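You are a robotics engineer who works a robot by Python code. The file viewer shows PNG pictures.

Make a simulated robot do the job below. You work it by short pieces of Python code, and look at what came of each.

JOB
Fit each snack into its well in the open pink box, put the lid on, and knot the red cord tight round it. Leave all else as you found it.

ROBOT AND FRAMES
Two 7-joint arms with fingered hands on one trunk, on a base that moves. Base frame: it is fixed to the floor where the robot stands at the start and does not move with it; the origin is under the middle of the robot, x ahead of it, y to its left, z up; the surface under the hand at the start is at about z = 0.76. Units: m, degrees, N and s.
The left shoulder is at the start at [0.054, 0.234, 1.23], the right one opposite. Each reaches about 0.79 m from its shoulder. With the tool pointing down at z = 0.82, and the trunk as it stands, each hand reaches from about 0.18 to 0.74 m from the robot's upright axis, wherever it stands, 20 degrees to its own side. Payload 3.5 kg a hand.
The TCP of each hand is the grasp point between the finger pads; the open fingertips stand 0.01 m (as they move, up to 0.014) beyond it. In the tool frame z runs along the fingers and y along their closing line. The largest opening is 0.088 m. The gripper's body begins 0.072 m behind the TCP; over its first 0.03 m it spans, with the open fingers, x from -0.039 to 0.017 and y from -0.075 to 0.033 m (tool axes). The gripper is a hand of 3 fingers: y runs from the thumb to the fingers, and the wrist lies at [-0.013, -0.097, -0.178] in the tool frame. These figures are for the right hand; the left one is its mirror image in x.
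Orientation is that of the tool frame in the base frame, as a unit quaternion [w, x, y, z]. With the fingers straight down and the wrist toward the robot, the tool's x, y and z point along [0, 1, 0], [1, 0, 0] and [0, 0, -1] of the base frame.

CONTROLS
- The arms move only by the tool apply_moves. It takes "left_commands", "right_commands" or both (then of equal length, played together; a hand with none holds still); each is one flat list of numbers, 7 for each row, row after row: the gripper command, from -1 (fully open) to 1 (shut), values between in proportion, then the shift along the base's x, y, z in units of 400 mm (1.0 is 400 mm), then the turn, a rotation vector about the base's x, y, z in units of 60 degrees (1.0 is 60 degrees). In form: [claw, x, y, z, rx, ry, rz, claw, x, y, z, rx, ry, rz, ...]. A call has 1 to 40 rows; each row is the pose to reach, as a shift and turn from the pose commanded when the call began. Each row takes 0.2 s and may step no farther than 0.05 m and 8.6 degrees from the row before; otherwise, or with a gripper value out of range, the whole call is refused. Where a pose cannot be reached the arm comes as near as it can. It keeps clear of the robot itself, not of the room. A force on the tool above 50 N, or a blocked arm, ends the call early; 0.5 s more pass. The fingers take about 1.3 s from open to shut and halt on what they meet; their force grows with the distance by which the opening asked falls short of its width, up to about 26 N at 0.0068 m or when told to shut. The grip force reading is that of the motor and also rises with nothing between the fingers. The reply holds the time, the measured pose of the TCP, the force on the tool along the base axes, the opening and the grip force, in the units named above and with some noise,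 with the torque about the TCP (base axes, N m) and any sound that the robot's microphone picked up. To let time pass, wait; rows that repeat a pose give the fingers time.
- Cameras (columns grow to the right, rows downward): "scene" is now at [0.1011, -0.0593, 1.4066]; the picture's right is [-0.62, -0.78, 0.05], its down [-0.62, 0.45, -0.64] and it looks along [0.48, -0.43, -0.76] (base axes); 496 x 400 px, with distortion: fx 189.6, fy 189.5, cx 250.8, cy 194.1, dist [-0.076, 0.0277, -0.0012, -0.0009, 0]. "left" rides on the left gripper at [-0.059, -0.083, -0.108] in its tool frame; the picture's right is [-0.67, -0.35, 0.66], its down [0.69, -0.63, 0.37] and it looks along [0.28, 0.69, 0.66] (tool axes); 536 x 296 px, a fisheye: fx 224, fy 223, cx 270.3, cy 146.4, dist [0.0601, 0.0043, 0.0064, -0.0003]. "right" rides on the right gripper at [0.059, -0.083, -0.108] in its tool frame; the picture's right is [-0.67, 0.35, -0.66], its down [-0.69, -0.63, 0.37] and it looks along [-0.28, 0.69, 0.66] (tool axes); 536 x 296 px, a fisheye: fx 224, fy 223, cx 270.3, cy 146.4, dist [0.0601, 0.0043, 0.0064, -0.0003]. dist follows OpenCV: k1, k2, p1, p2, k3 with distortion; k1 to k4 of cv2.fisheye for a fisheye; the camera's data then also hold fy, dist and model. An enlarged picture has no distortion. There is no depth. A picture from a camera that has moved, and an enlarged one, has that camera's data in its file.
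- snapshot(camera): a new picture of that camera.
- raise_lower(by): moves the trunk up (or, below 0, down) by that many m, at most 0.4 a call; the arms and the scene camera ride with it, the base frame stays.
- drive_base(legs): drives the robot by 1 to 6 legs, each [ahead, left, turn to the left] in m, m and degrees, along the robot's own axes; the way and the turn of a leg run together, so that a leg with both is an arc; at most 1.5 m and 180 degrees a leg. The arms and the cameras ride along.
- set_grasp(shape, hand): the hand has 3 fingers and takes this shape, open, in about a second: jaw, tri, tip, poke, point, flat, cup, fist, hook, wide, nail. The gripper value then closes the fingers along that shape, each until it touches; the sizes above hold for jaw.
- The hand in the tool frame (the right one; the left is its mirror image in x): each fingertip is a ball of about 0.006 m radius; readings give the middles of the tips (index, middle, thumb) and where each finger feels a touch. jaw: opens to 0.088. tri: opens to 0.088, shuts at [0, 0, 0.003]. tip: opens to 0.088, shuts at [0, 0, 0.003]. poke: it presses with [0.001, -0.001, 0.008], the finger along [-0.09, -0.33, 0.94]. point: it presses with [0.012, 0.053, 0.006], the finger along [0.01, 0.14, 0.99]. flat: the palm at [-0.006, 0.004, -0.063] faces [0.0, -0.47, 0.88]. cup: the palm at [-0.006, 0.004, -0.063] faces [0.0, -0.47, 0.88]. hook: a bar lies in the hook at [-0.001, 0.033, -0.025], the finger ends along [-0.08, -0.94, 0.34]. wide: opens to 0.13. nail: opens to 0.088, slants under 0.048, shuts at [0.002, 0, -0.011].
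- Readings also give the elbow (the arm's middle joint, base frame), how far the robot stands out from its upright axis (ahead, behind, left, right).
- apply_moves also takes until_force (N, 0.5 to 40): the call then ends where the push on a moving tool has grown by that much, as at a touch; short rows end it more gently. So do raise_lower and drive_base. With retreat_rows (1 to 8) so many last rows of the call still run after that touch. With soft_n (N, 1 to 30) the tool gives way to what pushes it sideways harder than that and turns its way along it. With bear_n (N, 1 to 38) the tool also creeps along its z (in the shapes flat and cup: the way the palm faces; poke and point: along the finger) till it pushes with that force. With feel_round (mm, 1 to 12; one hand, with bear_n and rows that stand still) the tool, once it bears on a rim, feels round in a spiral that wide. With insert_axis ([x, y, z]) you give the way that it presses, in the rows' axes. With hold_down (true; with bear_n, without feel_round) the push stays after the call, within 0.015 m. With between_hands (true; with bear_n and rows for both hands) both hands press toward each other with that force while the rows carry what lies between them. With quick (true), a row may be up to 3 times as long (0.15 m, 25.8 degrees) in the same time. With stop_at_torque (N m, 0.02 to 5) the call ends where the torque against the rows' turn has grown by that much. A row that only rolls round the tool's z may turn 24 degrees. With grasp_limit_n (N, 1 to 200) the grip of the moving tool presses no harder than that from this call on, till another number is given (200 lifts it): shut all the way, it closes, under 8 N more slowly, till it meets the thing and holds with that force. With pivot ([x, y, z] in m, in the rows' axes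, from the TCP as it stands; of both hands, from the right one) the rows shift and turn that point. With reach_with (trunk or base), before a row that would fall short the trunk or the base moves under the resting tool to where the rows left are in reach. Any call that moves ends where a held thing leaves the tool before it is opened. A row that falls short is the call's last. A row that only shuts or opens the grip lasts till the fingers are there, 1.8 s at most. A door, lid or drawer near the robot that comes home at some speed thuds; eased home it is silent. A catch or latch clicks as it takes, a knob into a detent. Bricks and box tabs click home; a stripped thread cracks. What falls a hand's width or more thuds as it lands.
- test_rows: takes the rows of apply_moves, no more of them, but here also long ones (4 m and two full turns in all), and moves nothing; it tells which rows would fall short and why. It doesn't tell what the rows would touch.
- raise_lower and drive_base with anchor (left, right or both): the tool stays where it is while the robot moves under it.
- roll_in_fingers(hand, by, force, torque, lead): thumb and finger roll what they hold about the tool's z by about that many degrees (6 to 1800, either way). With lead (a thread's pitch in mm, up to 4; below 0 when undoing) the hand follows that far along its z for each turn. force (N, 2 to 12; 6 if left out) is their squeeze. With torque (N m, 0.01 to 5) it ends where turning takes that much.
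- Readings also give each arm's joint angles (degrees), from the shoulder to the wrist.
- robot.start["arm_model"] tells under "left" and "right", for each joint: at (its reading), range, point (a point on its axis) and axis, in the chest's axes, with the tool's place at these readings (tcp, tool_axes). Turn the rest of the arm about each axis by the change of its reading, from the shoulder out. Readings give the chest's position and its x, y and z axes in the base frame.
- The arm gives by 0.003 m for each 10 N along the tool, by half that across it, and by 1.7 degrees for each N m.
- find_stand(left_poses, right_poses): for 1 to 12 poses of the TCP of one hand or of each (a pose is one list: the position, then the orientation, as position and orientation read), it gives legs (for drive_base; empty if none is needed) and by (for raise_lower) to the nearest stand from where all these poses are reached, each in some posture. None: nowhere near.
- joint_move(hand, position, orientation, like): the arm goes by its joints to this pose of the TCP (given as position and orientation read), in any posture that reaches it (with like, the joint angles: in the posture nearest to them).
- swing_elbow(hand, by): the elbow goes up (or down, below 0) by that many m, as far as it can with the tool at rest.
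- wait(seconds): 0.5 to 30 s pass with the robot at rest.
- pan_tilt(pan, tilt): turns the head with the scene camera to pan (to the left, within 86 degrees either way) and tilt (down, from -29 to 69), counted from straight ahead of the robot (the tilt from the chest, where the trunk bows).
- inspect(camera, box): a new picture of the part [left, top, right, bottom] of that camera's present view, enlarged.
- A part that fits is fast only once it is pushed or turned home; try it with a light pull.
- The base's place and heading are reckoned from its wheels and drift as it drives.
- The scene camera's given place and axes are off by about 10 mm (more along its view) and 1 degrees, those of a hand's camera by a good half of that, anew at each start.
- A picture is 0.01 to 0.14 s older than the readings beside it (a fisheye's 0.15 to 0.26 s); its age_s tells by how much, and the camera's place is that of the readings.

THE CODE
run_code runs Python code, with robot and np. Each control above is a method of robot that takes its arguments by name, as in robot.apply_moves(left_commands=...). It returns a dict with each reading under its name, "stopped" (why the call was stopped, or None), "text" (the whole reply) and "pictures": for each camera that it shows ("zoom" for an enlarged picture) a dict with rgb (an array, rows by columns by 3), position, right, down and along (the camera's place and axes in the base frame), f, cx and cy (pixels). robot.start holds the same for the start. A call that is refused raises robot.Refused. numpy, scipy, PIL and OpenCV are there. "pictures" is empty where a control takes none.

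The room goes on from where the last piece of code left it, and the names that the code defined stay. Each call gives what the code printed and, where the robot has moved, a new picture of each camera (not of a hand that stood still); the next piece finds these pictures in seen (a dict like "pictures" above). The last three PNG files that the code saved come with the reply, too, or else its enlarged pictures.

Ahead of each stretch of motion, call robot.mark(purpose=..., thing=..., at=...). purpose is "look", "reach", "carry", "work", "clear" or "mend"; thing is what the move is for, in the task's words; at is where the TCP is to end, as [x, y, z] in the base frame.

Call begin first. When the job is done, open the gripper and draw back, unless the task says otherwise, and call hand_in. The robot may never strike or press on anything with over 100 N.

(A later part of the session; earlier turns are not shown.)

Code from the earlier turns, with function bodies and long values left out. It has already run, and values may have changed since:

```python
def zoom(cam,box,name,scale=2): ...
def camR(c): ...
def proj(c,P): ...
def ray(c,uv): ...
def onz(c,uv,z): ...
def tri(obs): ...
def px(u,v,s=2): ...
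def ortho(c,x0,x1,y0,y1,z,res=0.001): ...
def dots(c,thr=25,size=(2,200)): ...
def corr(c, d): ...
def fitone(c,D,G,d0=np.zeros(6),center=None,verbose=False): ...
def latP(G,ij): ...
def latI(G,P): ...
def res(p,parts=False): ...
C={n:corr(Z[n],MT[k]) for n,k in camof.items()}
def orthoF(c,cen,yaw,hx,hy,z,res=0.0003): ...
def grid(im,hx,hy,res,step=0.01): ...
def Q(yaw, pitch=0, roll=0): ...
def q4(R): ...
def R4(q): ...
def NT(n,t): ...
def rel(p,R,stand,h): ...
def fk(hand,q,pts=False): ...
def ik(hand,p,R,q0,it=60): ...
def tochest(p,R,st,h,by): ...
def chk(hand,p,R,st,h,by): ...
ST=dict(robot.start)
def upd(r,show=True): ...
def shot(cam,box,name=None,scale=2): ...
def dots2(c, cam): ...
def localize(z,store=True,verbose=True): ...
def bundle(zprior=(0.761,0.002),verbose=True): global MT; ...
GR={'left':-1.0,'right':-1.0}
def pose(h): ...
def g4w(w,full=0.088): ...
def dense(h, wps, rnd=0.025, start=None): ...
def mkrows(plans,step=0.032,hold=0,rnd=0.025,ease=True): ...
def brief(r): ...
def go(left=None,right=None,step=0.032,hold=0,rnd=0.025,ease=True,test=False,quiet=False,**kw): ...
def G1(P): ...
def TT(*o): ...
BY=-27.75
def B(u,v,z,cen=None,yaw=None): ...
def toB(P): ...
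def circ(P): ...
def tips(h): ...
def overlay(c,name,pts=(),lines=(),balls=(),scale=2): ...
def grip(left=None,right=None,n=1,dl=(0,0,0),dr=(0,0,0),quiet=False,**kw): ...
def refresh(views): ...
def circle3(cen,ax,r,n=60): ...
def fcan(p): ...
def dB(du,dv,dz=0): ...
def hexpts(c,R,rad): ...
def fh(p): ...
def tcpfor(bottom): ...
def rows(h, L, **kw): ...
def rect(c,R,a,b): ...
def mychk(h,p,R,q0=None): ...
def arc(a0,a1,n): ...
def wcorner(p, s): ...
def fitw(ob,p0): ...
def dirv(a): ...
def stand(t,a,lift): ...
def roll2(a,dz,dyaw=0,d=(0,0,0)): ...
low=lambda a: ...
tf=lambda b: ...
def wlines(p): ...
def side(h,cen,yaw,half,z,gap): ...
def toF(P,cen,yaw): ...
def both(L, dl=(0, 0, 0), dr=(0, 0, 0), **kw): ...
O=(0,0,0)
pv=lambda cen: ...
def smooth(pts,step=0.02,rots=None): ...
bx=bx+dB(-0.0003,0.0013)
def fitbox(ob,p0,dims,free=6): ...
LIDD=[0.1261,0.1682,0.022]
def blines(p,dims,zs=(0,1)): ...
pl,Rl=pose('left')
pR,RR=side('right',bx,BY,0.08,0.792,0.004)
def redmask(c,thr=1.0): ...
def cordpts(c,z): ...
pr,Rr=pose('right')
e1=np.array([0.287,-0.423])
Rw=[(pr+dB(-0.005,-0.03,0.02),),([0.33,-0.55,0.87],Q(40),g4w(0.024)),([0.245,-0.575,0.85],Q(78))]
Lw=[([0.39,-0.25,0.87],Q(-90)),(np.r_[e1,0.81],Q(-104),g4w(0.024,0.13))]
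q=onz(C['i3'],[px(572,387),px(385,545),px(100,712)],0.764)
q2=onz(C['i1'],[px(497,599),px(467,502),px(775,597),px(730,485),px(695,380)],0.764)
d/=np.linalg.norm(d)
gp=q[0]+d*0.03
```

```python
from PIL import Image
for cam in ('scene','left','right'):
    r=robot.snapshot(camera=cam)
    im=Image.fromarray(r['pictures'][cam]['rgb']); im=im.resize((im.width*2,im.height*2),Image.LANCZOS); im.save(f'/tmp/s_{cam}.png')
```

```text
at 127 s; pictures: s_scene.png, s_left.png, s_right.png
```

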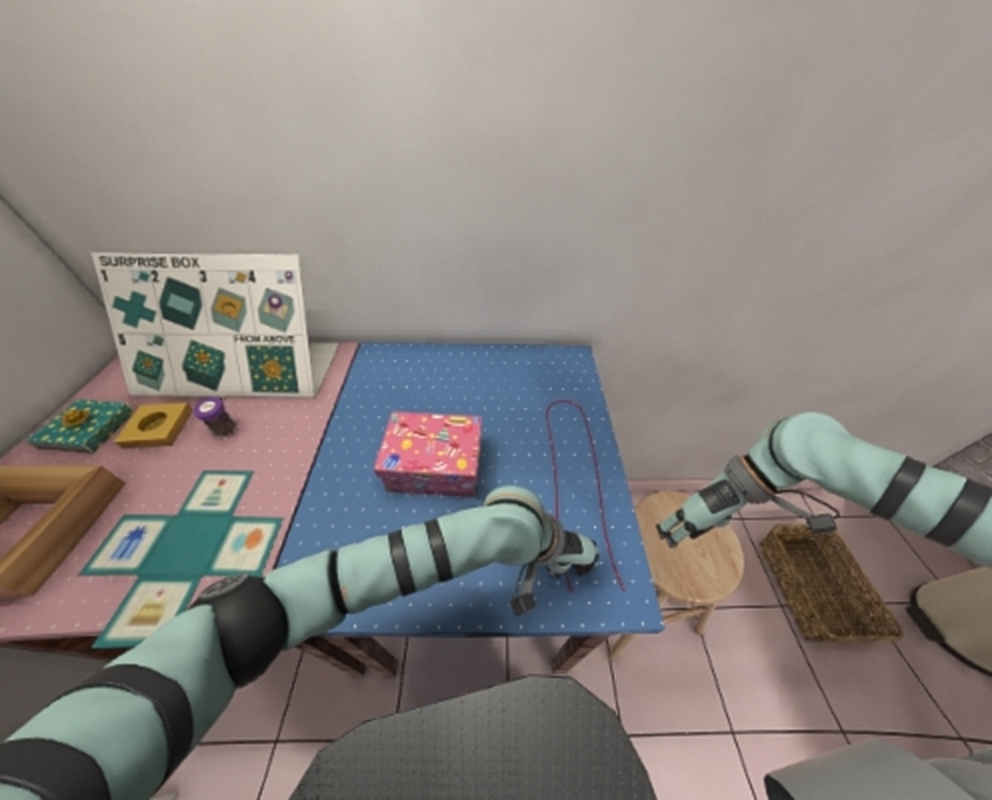

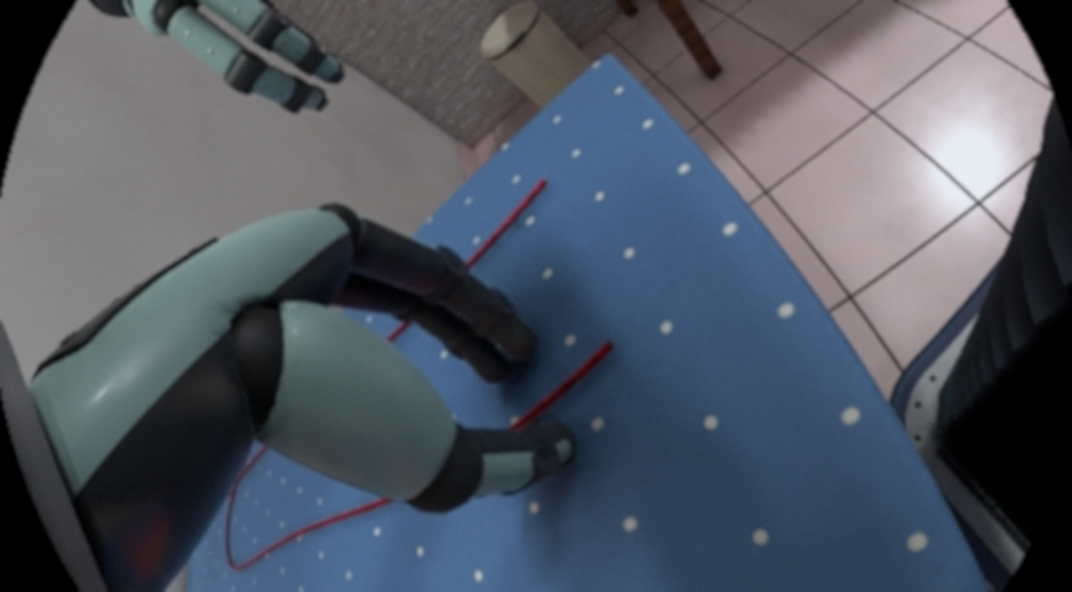

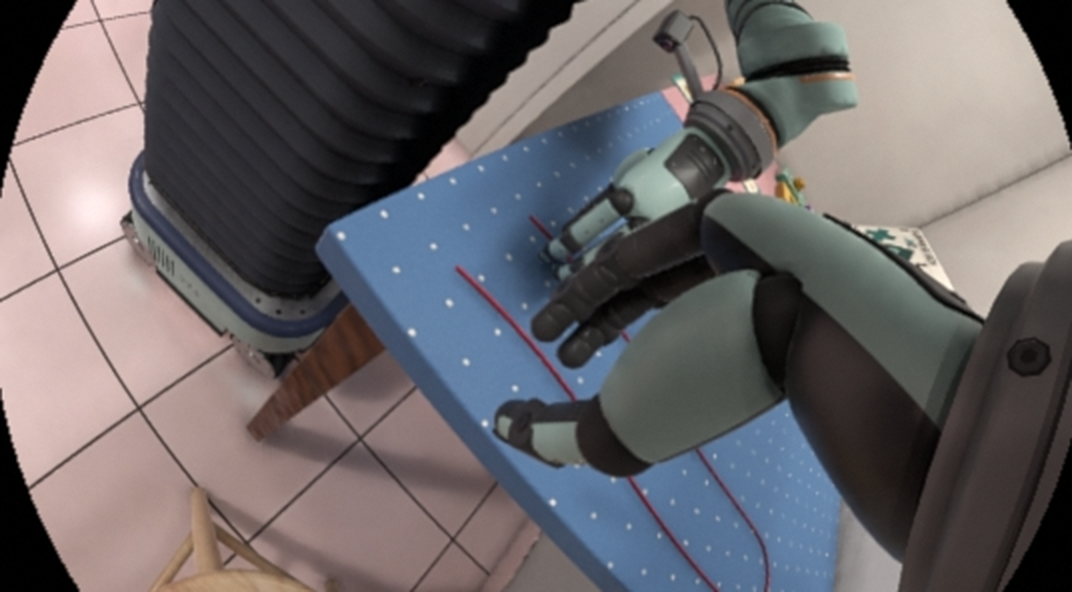

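```python
print(tips('left'))
r=grip(left=1,n=3,bear_n=3,grasp_limit_n=200)
print(r['text'])
print(tips('left'))
z=shot('left',[200,130,340,270],'zl',1) if False else None
r=robot.inspect(camera='left',box=[190,130,350,260])
```

```text
[[ 0.2846 -0.4423  0.768 ]
 [ 0.2974 -0.4445  0.7673]
 [ 0.2982 -0.4076  0.769 ]]
left [ 0.2943 -0.4242  0.7712] yaw/pitch/roll [-103.9    0.2   -0.3] F [-1.6, 1.2, 3.6] T [0.03, -0.02, 0.02] w 0.0002 gf 26.0 q [52.5, 1.8, -71.7, 79.7, 67.7, -61.4, 4.5]
right [ 0.2436 -0.5781  0.8506] yaw/pitch/roll [77.9  0.3  0. ] F [-0.5, -0.4, 0.7] T [0.01, 0.02, 0.03] w 0.0246 gf 0.0 q [-8.2, 77.7, -7.7, 114.1, 129.3, -75.6, -58.4]
t 129.2 stopped None ['left_mean force: [-0.05, 1.1, 3.77]', 'right_mean force: [0.12, 0.02, -0.01]', "left joints allow a turn about the tool's z of: [50.0, -50.0]"]
t: 129.2
left_position: [0.2943, -0.4242, 0.7712]
left_orientation: [0.001, 0.993, -0.121, -0.003]
left_force: [-1.6, 1.2, 3.6]
left_mean force: [-0.05, 1.1, 3.77]
left_torque: [0.03, -0.02, 0.02]
left_gripper_width: 0.0002
left_finger_force: 26.0
left_shape: wide
left_fingertips: [[-0.0051, -0.0004, 0.0033], [0.007, -0.001, 0.0038], [0.0009, -0.0023, 0.0031]]
left_joint angles: [52.5, 1.8, -71.7, 79.7, 67.7, -61.4, 4.5]
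left_elbow: [0.3327, -0.0452, 0.9741]
right_position: [0.2436, -0.5781, 0.8506]
right_orientation: [0.0, 0.105, 0.994, 0.003]
right_force: [-0.5, -0.4, 0.7]
right_mean force: [0.12, 0.02, -0.01]
right_torque: [0.01, 0.02, 0.03]
right_gripper_width: 0.0246
right_finger_force: 0.0
right_shape: jaw
right_fingertips: [[0.0049, 0.0172, 0.0027], [-0.0086, 0.0186, 0.0034], [-0.0002, -0.0189, 0.002]]
right_joint angles: [-8.2, 77.7, -7.7, 114.1, 129.3, -75.6, -58.4]
right_elbow: [-0.0392, -0.7032, 1.1117]
left joints allow a turn about the tool's z of: [50.0, -50.0]
trunk travel left (down, up): [-0.259, 0.195]
robot x, y, heading: [0.0287, -0.1719, -11.8]
stands out: [0.373, 0.262, 0.304, 0.605]
chest position: [0.0345, -0.1758, 1.1833]
chest axes: [[0.9741, -0.2012, -0.1035], [0.2024, 0.9793, 0.0016], [0.101, -0.0225, 0.9946]]
head pan, tilt: [-14.1, 40.1]
[[ 0.2894 -0.4226  0.7679]
 [ 0.3013 -0.4249  0.7674]
 [ 0.2957 -0.4222  0.7681]]
at 130 s; pictures: scene, left, 312_zoom.png
```

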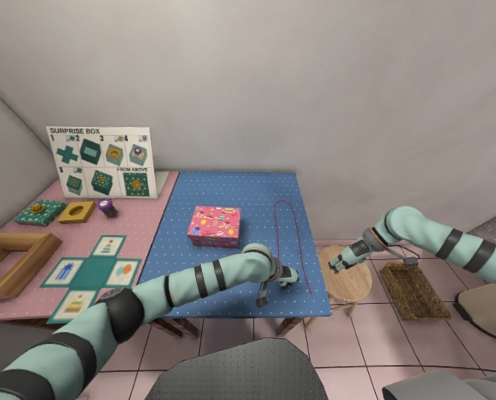

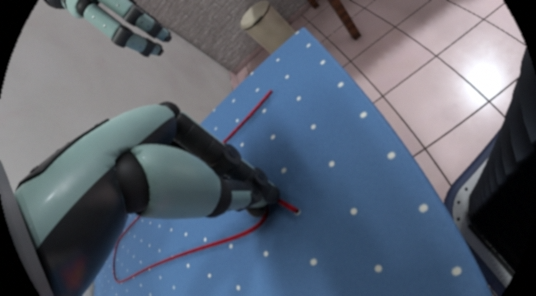

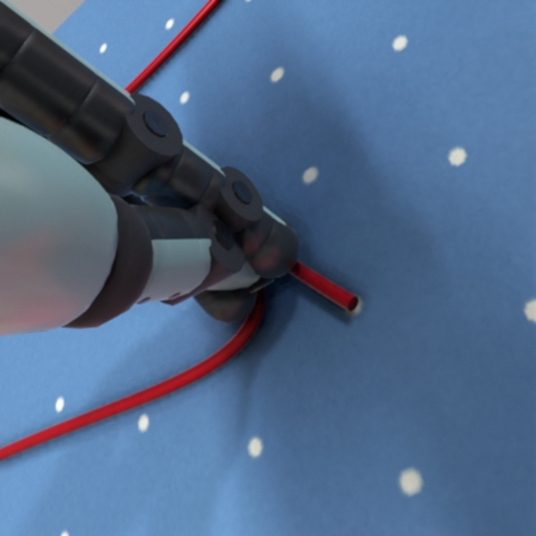

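```python
robot.mark(purpose='carry',thing='red cord',at=[0.294,-0.424,0.81])
r=rows('left',[(1,(0,0,z),(0,0,0)) for z in (0.004,0.010,0.018,0.028,0.038)])
print(r['text'])
r=robot.inspect(camera='left',box=[190,130,350,260])
r=robot.inspect(camera='right',box=[220,60,360,180])
```

```text
left [ 0.2948 -0.4252  0.8073] yaw/pitch/roll [-103.8    0.3   -0.2] F [0.6, 0.2, 0.3] T [-0.02, 0.0, 0.0] w 0.0002 gf 26.3 q [55.4, 3.2, -70.1, 85.4, 69.9, -66.5, 10.3]
right [ 0.2437 -0.5782  0.8507] yaw/pitch/roll [77.9  0.3  0. ] F [0.5, 0.1, -0.4] T [-0.01, 0.02, -0.03] w 0.0246 gf 0.2 q [-8.3, 77.8, -7.6, 114.2, 129.2, -75.5, -58.4]
t 131.0 stopped None ["left joints allow a turn about the tool's z of: [60.0, -60.0]"]
t: 131.0
left_position: [0.2948, -0.4252, 0.8073]
left_orientation: [0.002, 0.993, -0.12, -0.002]
left_force: [0.6, 0.2, 0.3]
left_torque: [-0.02, 0.0, 0.0]
left_gripper_width: 0.0002
left_finger_force: 26.3
left_shape: wide
left_fingertips: [[-0.0051, -0.0004, 0.0033], [0.0094, -0.0058, -0.0009], [0.0014, 0.005, -0.001]]
left_joint angles: [55.4, 3.2, -70.1, 85.4, 69.9, -66.5, 10.3]
left_elbow: [0.3442, -0.0454, 0.9873]
right_position: [0.2437, -0.5782, 0.8507]
right_orientation: [0.0, 0.105, 0.994, 0.003]
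right_force: [0.5, 0.1, -0.4]
right_torque: [-0.01, 0.02, -0.03]
right_gripper_width: 0.0246
right_finger_force: 0.2
right_shape: jaw
right_fingertips: [[0.0049, 0.0172, 0.0027], [-0.0086, 0.0186, 0.0034], [-0.0002, -0.0189, 0.002]]
right_joint angles: [-8.3, 77.8, -7.6, 114.2, 129.2, -75.5, -58.4]
right_elbow: [-0.0392, -0.7032, 1.1117]
left joints allow a turn about the tool's z of: [60.0, -60.0]
trunk travel left (down, up): [-0.259, 0.195]
robot x, y, heading: [0.0287, -0.1719, -11.8]
stands out: [0.376, 0.262, 0.303, 0.606]
chest position: [0.0348, -0.1763, 1.1833]
chest axes: [[0.974, -0.2012, -0.1038], [0.2024, 0.9793, 0.002], [0.1013, -0.023, 0.9946]]
head pan, tilt: [-14.1, 40.1]
at 133 s; pictures: scene, left, 315_zoom.png, 316_zoom.png
```

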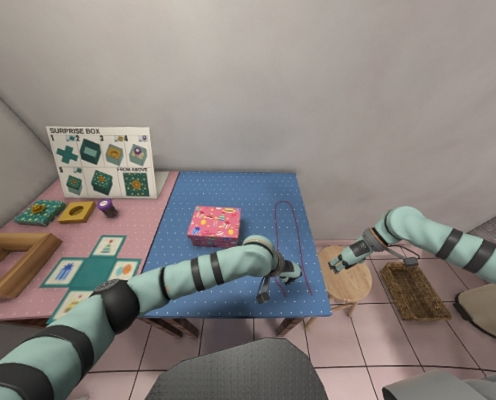

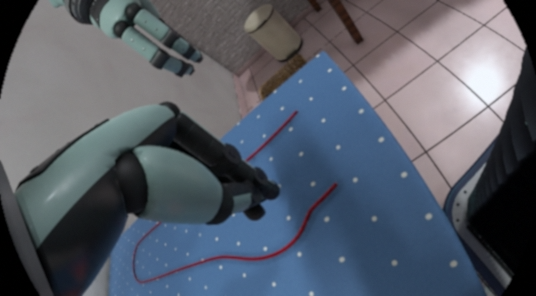

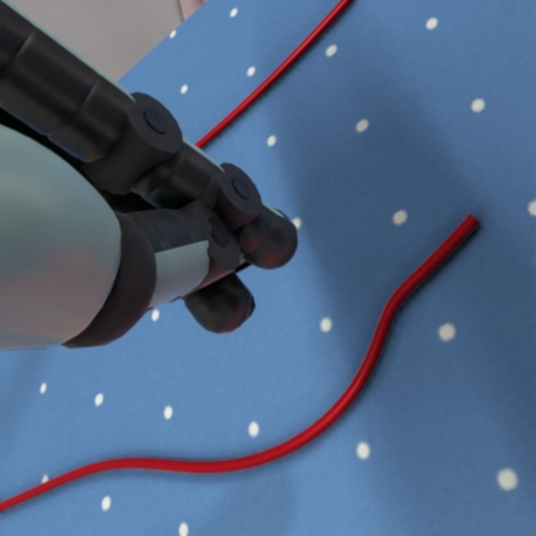

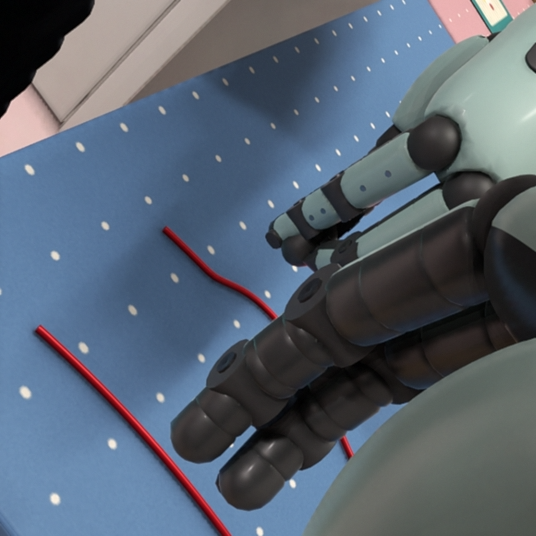

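```python
refresh([('L','left',[150,0,480,296],[220,140,380,290])])
P=cordpts(C['L'],0.7642)
print(len(P)); print(np.round(P[::max(1,len(P)//25)],4))
overlay(C['L'],'ovL',balls=tips('left'))
```

```text
left dots 61 61 rms 0.23 shift [-0.0007 -0.0008]
5225
[[ 0.265  -0.4997  0.7642]
 [ 0.2754 -0.501   0.7642]
 [ 0.2873 -0.5053  0.7642]
 [ 0.2991 -0.5089  0.7642]
 [ 0.2674 -0.4149  0.7642]
 [ 0.2738 -0.4168  0.7642]
 [ 0.2792 -0.4176  0.7642]
 [ 0.283  -0.4168  0.7642]
 [ 0.2883 -0.4174  0.7642]
 [ 0.2948 -0.4178  0.7642]
 [ 0.2991 -0.4154  0.7642]
 [ 0.3042 -0.4139  0.7642]
 [ 0.3105 -0.414   0.7642]
 [ 0.3138 -0.4121  0.7642]
 [ 0.3197 -0.4131  0.7642]
 [ 0.3234 -0.4125  0.7642]
 [ 0.3318 -0.4166  0.7642]
 [ 0.3337 -0.4156  0.7642]
 [ 0.3443 -0.4227  0.7642]
 [ 0.3704 -0.4453  0.7642]
 [ 0.3879 -0.4604  0.7642]
 [ 0.3702 -0.4441  0.7642]
 [ 0.3539 -0.4291  0.7642]
 [ 0.3833 -0.4548  0.7642]
 [ 0.3535 -0.4278  0.7642]]
at 136 s; pictures: ovL.png
```

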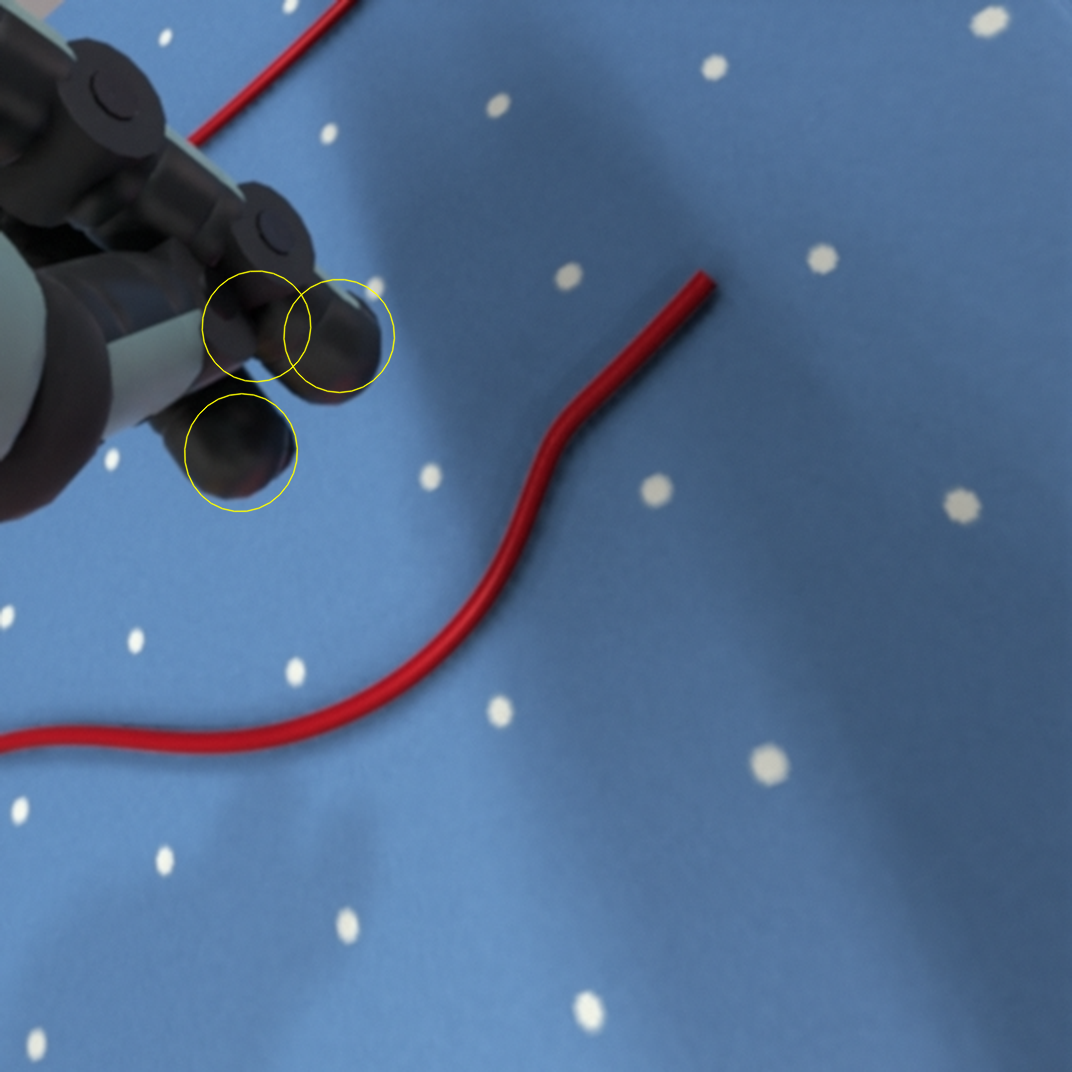

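```python
def centre(c,z,seed,dirn,step=0.005,n=200,rad=0.006,P=None):
    # follow the red pixels from a seed point
    P=cordpts(c,z)[:,:2] if P is None else P
    p=np.array(seed[:2],float); d=np.array(dirn[:2],float); d/=np.linalg.norm(d); out=[]
    for k in range(n):
        e=P-p; a=e@d; b=e@np.array([-d[1],d[0]]); m=(abs(a)<step*0.6)&(abs(b)<rad)
        if m.sum()<3: break
        q=p+np.array([-d[1],d[0]])*0.5*(np.percentile(b[m],5)+np.percentile(b[m],95))
        if out:
            dn=q-out[-1]; dn/=np.linalg.norm(dn); d=0.4*d+0.6*dn; d/=np.linalg.norm(d)
        out.append(q); p=q+d*step
    return np.array(out)
cl=centre(C['L'],0.7642,(0.268,-0.415),(1,-0.1),n=20)
print(np.round(cl,4)); print(np.round(np.degrees(np.arctan2(*np.diff(cl,axis=0).T[::-1]))))
robot.mark(purpose='mend',thing='red cord',at=[0.298,-0.416,0.771])
r=upd(robot.set_grasp(shape='tip',hand='left'),False); GR['left']=-1; brief(r); print(ST['left_fingertips'])
```

```text
[[ 0.268  -0.4152]
 [ 0.2729 -0.4158]
 [ 0.2779 -0.4165]
 [ 0.2828 -0.4173]
 [ 0.2878 -0.4179]
 [ 0.2929 -0.4175]
 [ 0.2979 -0.4162]
 [ 0.3027 -0.4147]
 [ 0.3076 -0.4135]
 [ 0.3126 -0.4129]
 [ 0.3177 -0.4131]
 [ 0.3227 -0.4138]
 [ 0.3277 -0.4149]
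 [ 0.3325 -0.4165]
 [ 0.3371 -0.4184]
 [ 0.3416 -0.4207]
 [ 0.346  -0.4232]
 [ 0.3502 -0.426 ]
 [ 0.3542 -0.429 ]
 [ 0.3581 -0.4323]]
[ -7.  -8.  -9.  -8.   4.  15.  17.  14.   6.  -2.  -8. -13. -18. -23. -27. -30. -34. -37. -40.]
left [ 0.2949 -0.4251  0.8077] yaw/pitch/roll [-103.9    0.3   -0.4] F [0.2, 0.3, 0.2] T [0.0, -0.02, -0.01] w 0.0797 gf 0.0 q [55.5, 3.2, -70.0, 85.4, 69.9, -66.6, 10.3]
right [ 0.2436 -0.5782  0.8507] yaw/pitch/roll [77.9  0.3  0. ] F [0.2, 0.5, 0.5] T [0.04, -0.01, 0.0] w 0.0246 gf 0.1 q [-8.3, 77.8, -7.6, 114.2, 129.2, -75.5, -58.4]
t 137.5 stopped None []
[[-0.0013, 0.0459, 0.0034], [0.0063, -0.0038, -0.0394], [0.0011, -0.0439, 0.0029]]
at 138 s; pictures: scene, left
```

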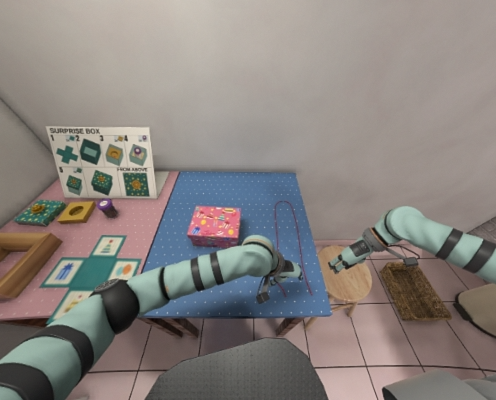

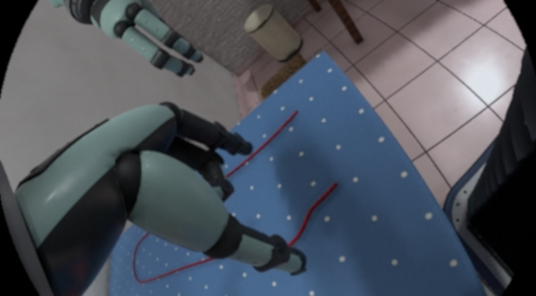

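```python
robot.mark(purpose='reach',thing='red cord',at=[0.299,-0.4152,0.771])
r=go(left=[(np.array([0.2992,-0.4152,0.790]),Q(-80),g4w(0.016)),(np.array([0.2992,-0.4152,0.777]),Q(-80),g4w(0.016))],hold=1)
print(ST['left_fingertips']); print(tips('left'))
r=rows('left',[(None,(0,0,-z),(0,0,0)) for z in (0.002,0.004,0.006,0.008)],until_force=2.0)
print(ST['left_fingertips']); print(tips('left'))
refresh([('L','left',[150,0,480,296],[220,150,330,260])])
overlay(C['L'],'ovL',balls=tips('left')[[0,2]])
```

```text
left [ 0.2979 -0.4155  0.7766] yaw/pitch/roll [-80.2  -0.1   0.2] F [-0.4, -0.2, -1.0] T [-0.04, -0.03, 0.02] w 0.0163 gf 0.0 q [45.7, 2.4, -70.6, 89.2, 45.4, -71.2, 39.1]
right [ 0.2437 -0.5782  0.8507] yaw/pitch/roll [77.9  0.3  0. ] F [-0.1, -0.1, -0.7] T [0.01, 0.0, 0.02] w 0.0246 gf 0.0 q [-8.2, 77.8, -7.6, 114.2, 129.2, -75.5, -58.4]
t 139.4 stopped None ["left joints allow a turn about the tool's z of: [90.0, -30.0]"]
[[-0.0006, 0.0137, 0.0041], [0.008, -0.003, -0.0382], [0.0004, -0.0161, 0.0035]]
[[ 0.2996 -0.4291  0.7725]
 [ 0.3051 -0.4113  0.8148]
 [ 0.2956 -0.3996  0.7731]]
left [ 0.2979 -0.4154  0.77  ] yaw/pitch/roll [-80.2  -0.1   0.2] F [0.3, 1.1, 0.4] T [0.01, -0.01, 0.03] w 0.0151 gf 0.1 q [45.4, 2.2, -71.0, 88.1, 44.8, -69.9, 38.4]
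right [ 0.2438 -0.5784  0.8506] yaw/pitch/roll [77.9  0.3  0. ] F [-0.5, 0.1, 0.6] T [0.01, 0.01, -0.02] w 0.0246 gf 0.1 q [-8.2, 77.8, -7.6, 114.2, 129.2, -75.6, -58.4]
t 140.8 stopped stopped in row 4 (left hand): the force on the tool changed by as much as was asked; the commanded pose now lies on the row's line, as far along as the tool got ['left_touch: [[-0.0029, 0.0156, 0.0094], -, [-0.0028, -0.018, 0.0092]]', "left joints allow a turn about the tool's z of: [80.0, -30.0]", "stopped in row 4 (left hand): the force on the tool changed by as much as was asked; the commanded pose now lies on the row's line, as far along as the tool got"]
[[-0.0006, 0.014, 0.0027], [0.008, -0.003, -0.0382], [0.0001, -0.015, 0.0032]]
[[ 0.2997 -0.4293  0.7673]
 [ 0.3051 -0.4112  0.8082]
 [ 0.2955 -0.4006  0.7668]]
left dots 45 45 rms 0.25 shift [0.0004 0.0011]
at 141 s; pictures: scene, left, ovL.png
```

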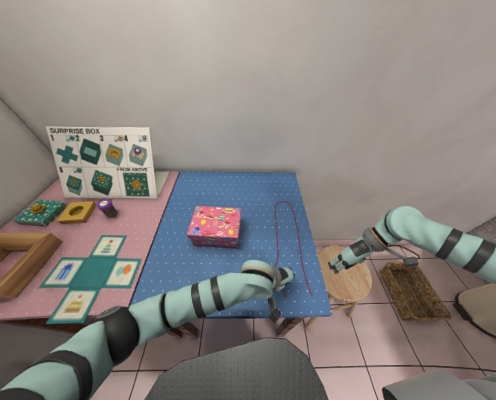

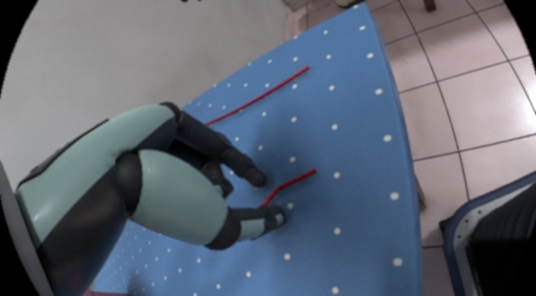

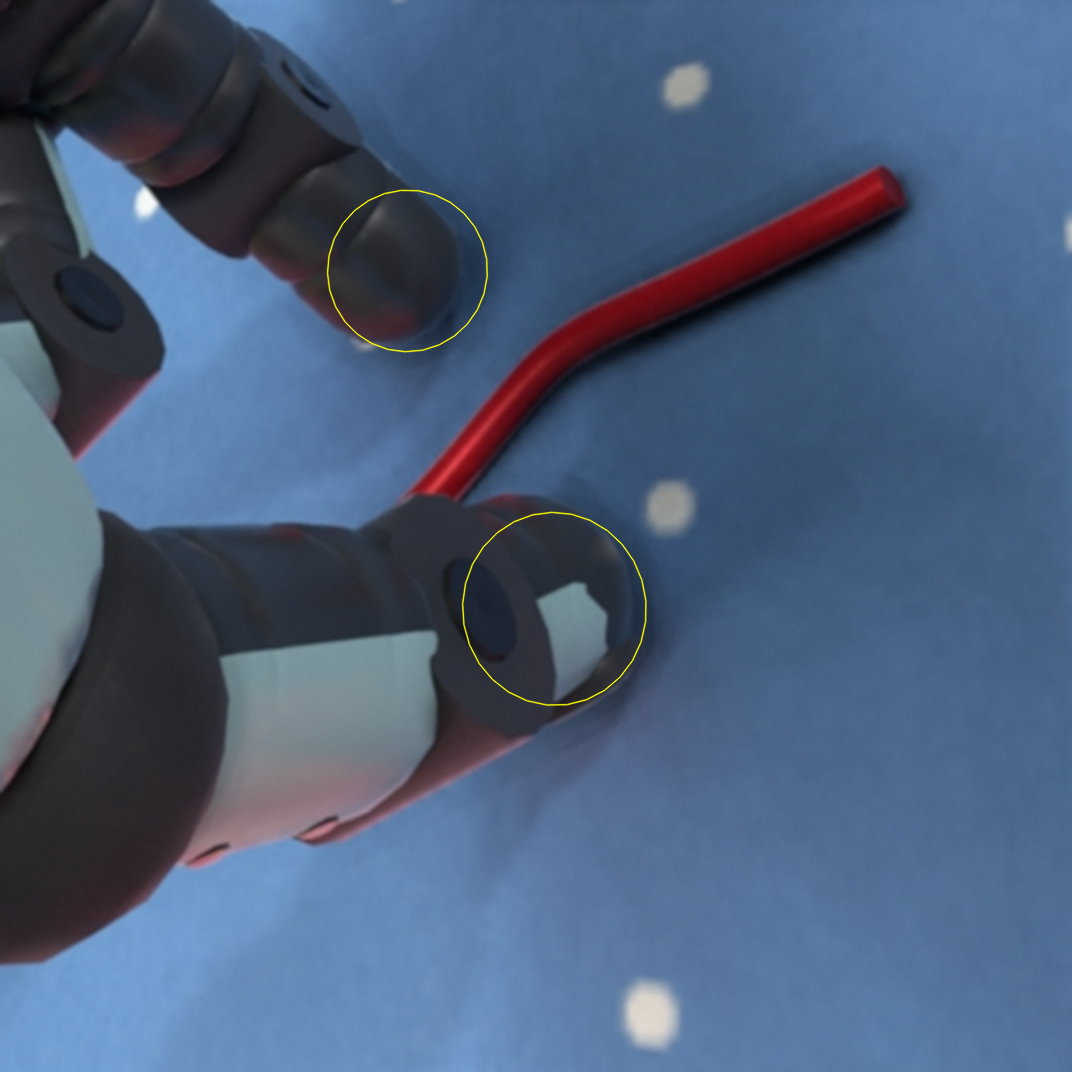

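```python
r=grip(left=1,n=2,bear_n=2,grasp_limit_n=4)
print(ST['left_fingertips']); print(tips('left'))
refresh([('L','left',[150,0,480,296],[220,150,330,260])])
overlay(C['L'],'ovL',balls=tips('left')[[0,2]])
z=shot('right',[230,80,320,170],'zR')
```

```text
left [ 0.2981 -0.4152  0.77  ] yaw/pitch/roll [-80.2  -0.1   0.2] F [0.3, 0.3, 0.7] T [0.01, 0.01, -0.02] w 0.0 gf 3.9 q [45.4, 2.3, -71.0, 88.1, 44.8, -69.8, 38.3]
right [ 0.2435 -0.5781  0.8508] yaw/pitch/roll [77.9  0.3  0. ] F [-0.3, 0.7, 0.9] T [0.03, 0.02, -0.04] w 0.0246 gf 0.0 q [-8.2, 77.8, -7.6, 114.2, 129.2, -75.5, -58.4]
t 142.3 stopped None ['left_mean force: [-0.4, 0.37, 1.2]', 'right_mean force: [0.08, 0.14, 0.31]', "left joints allow a turn about the tool's z of: [80.0, -30.0]"]
[[-0.0006, 0.0035, 0.003], [0.0071, -0.0031, -0.0446], [0.0004, -0.004, 0.0022]]
[[ 0.2981 -0.4187  0.767 ]
 [ 0.3044 -0.411   0.8146]
 [ 0.2978 -0.4112  0.7678]]
left dots 50 50 rms 0.25 shift [-0.      0.0006]
at 142 s; pictures: scene, left, ovL.png, zR.png
```

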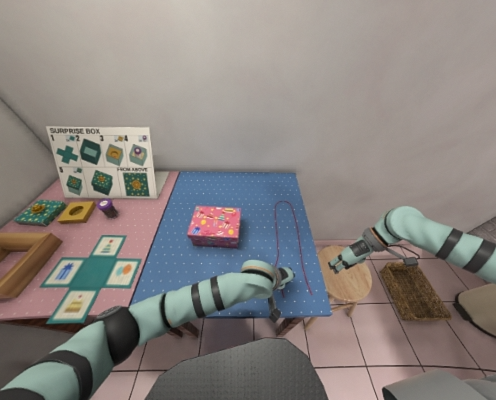

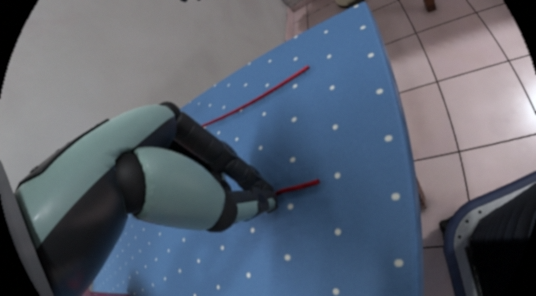

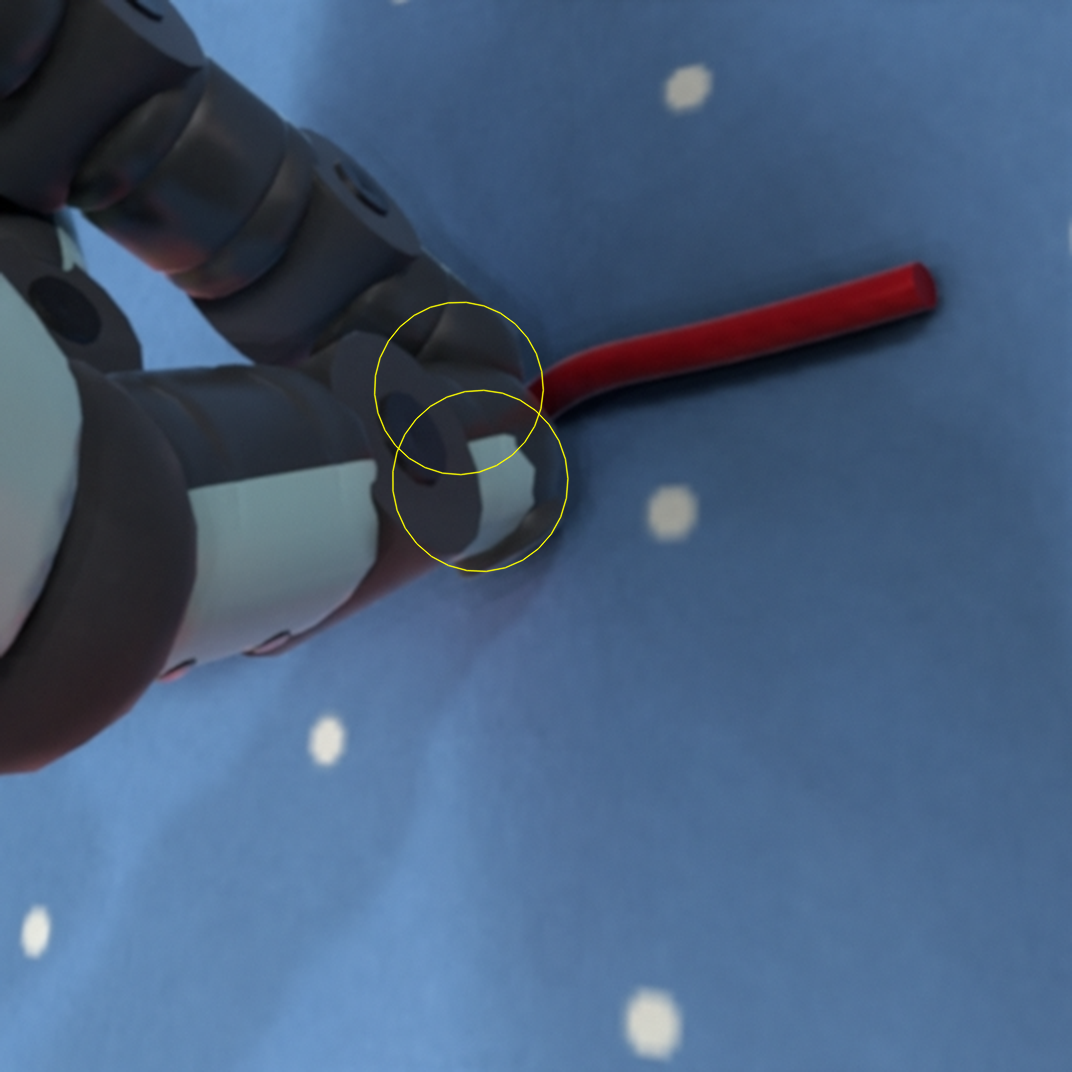

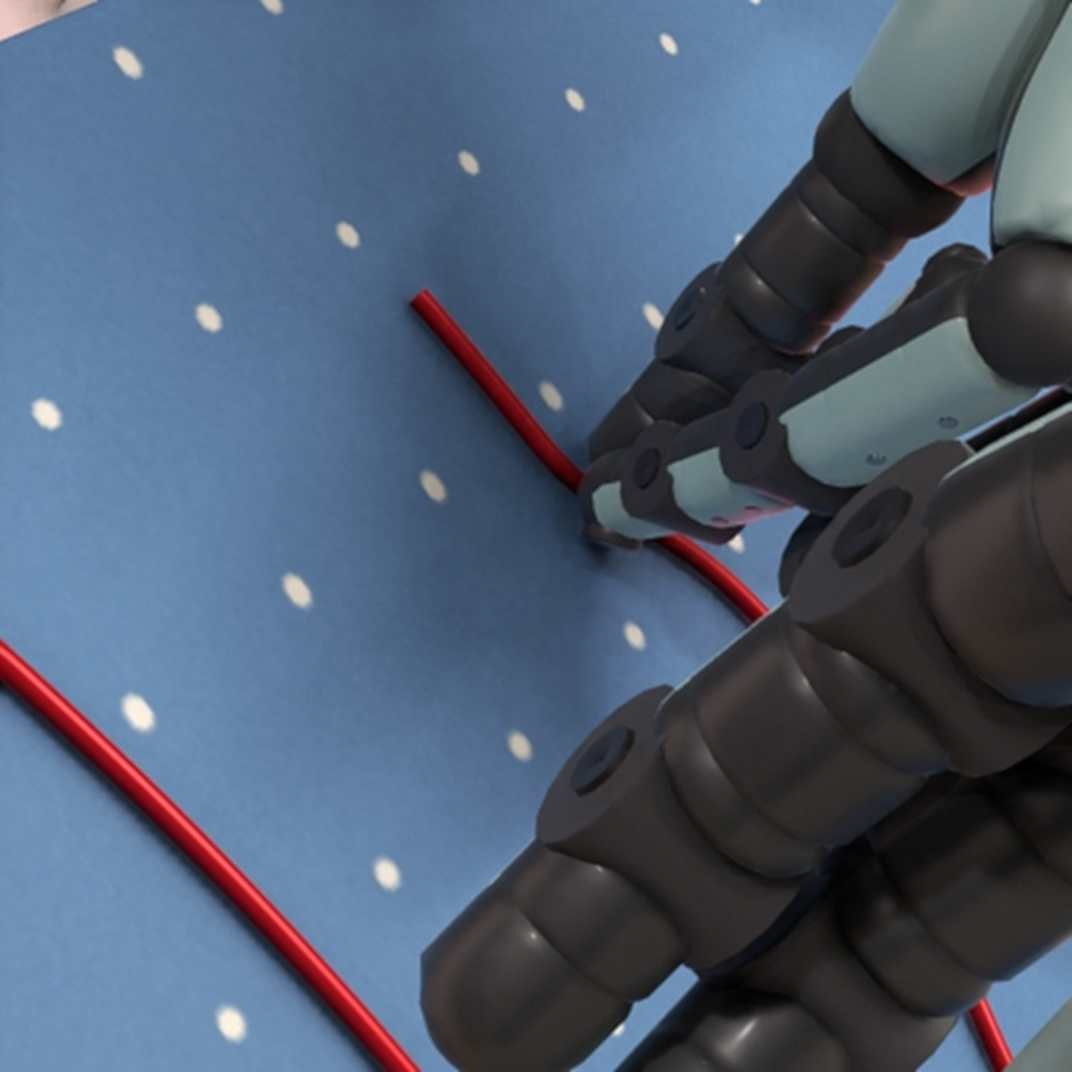

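```python
robot.mark(purpose='carry',thing='red cord',at=[0.298,-0.415,0.79])
r=rows('left',[(1,(0,0,z),(0,0,0)) for z in (0.004,0.010,0.018)])
print(ST['left_fingertips'])
refresh([('L','left',[150,0,480,296],[220,150,330,260])])
overlay(C['L'],'ovL',balls=tips('left')[[0,2]])
z=shot('right',[230,80,320,170],'zR')
```

```text
left [ 0.2977 -0.4156  0.7877] yaw/pitch/roll [-80.2  -0.1   0.2] F [-0.5, -0.2, 0.1] T [-0.01, -0.01, 0.0] w 0.0 gf 3.6 q [46.2, 2.5, -69.8, 90.7, 46.6, -73.3, 39.9]
right [ 0.2436 -0.5782  0.8507] yaw/pitch/roll [77.9  0.3  0. ] F [1.0, 0.1, -0.3] T [0.0, 0.0, 0.01] w 0.0246 gf 0.1 q [-8.2, 77.8, -7.6, 114.2, 129.2, -75.6, -58.4]
t 143.3 stopped None ["left joints allow a turn about the tool's z of: [90.0, -30.0]"]
[[-0.0006, 0.0035, 0.003], [0.0071, -0.0027, -0.0457], [0.0004, -0.004, 0.0022]]
left dots 55 55 rms 0.23 shift [-0.0041  0.0015]
at 143 s; pictures: scene, left, ovL.png, zR.png
```

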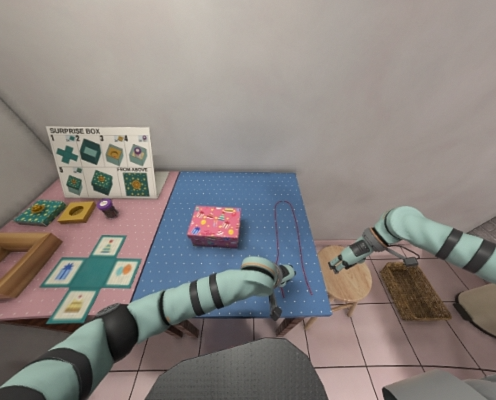

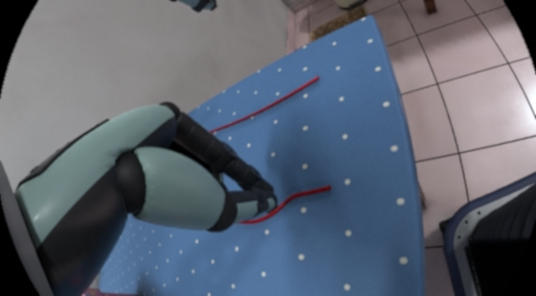

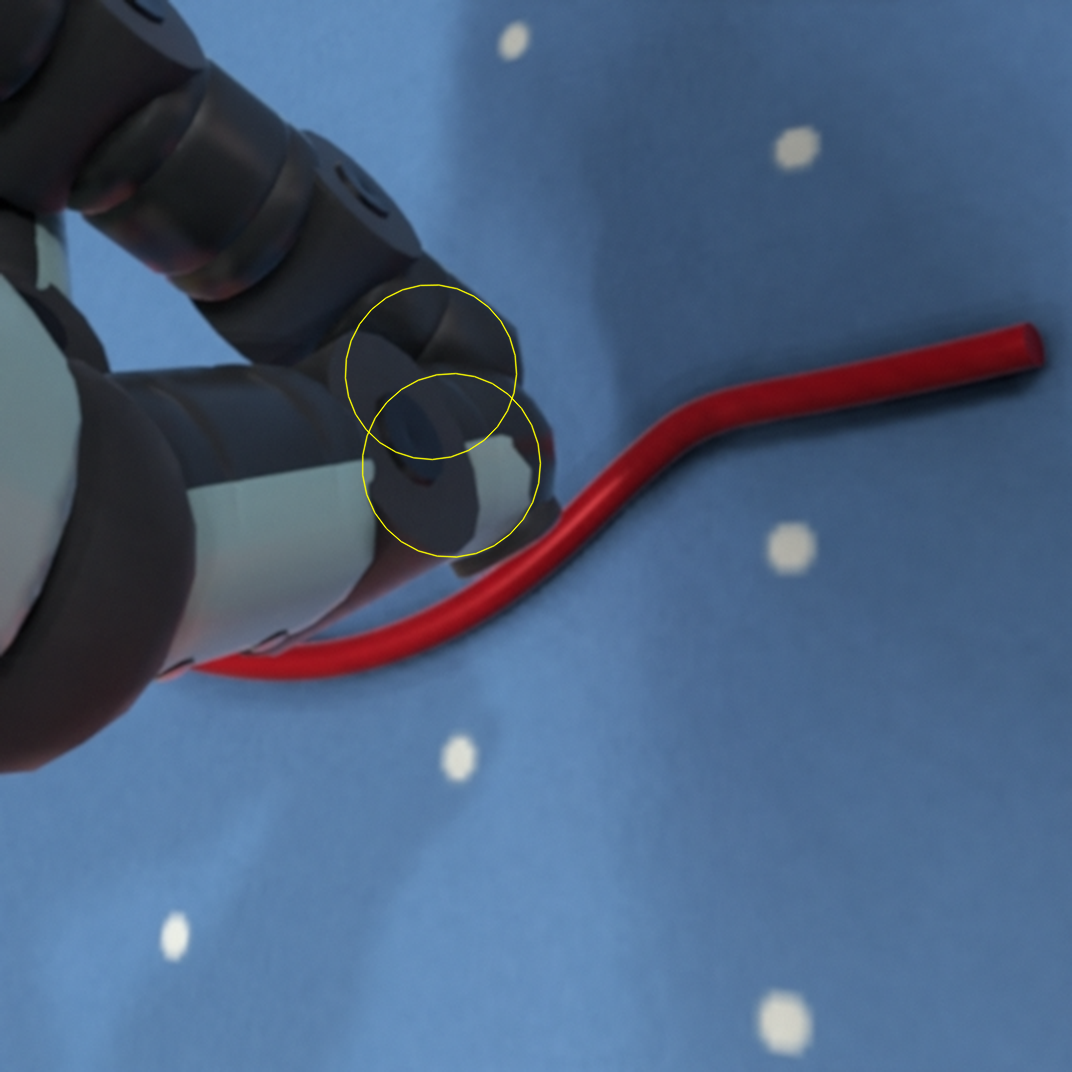

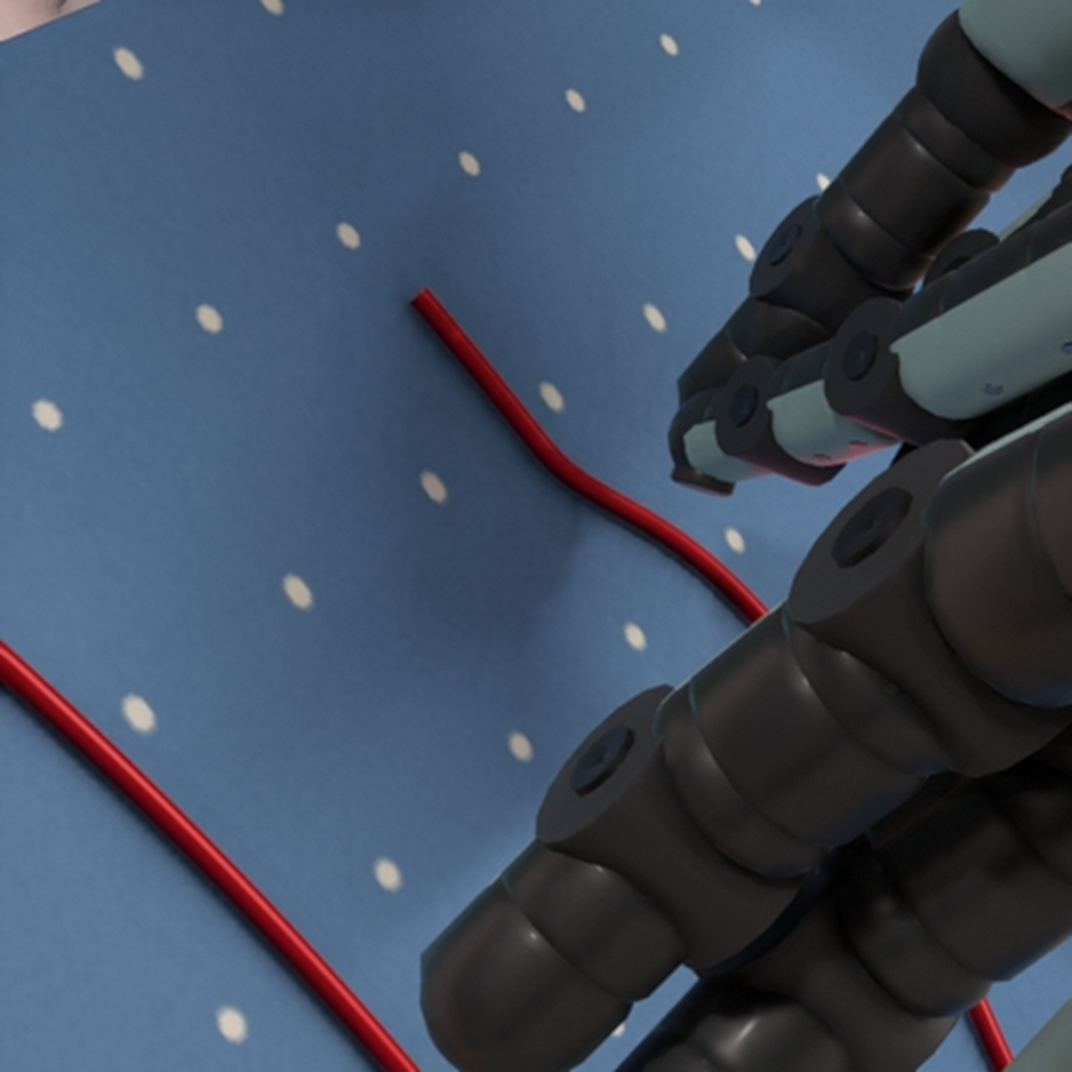

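```python
refresh([('L','left',[150,0,480,296],[230,160,340,270]),('R','right',[30,0,330,296],[270,95,315,140])])
cl=centre(C['L'],0.7642,(0.268,-0.412),(1,-0.2),n=14)
print(np.round(cl,4)); print(np.round(np.degrees(np.arctan2(*np.diff(cl,axis=0).T[::-1]))))
overlay(C['R'],'ovR',balls=tips('left')[[0,2]])
z=shot('left',[245,175,295,225],'zL')
z=shot('right',[255,145,310,200],'zR')
```

```text
left dots 55 55 rms 0.22 shift [-0.0041  0.0015]
right dots 38 36 rms 0.12 shift [-0.0011 -0.0021]
[[ 0.2686 -0.4089]
 [ 0.2734 -0.4104]
 [ 0.2782 -0.412 ]
 [ 0.2829 -0.4137]
 [ 0.2876 -0.4152]
 [ 0.2928 -0.4155]
 [ 0.298  -0.4148]
 [ 0.303  -0.4138]
 [ 0.3079 -0.4128]
 [ 0.3129 -0.4125]
 [ 0.3179 -0.4127]
 [ 0.323  -0.4133]
 [ 0.3279 -0.4145]
 [ 0.3327 -0.416 ]]
[-18. -19. -20. -18.  -4.   8.  11.  11.   3.  -1.  -7. -13. -17.]
at 143 s; pictures: ovR.png, zL.png, zR.png
```

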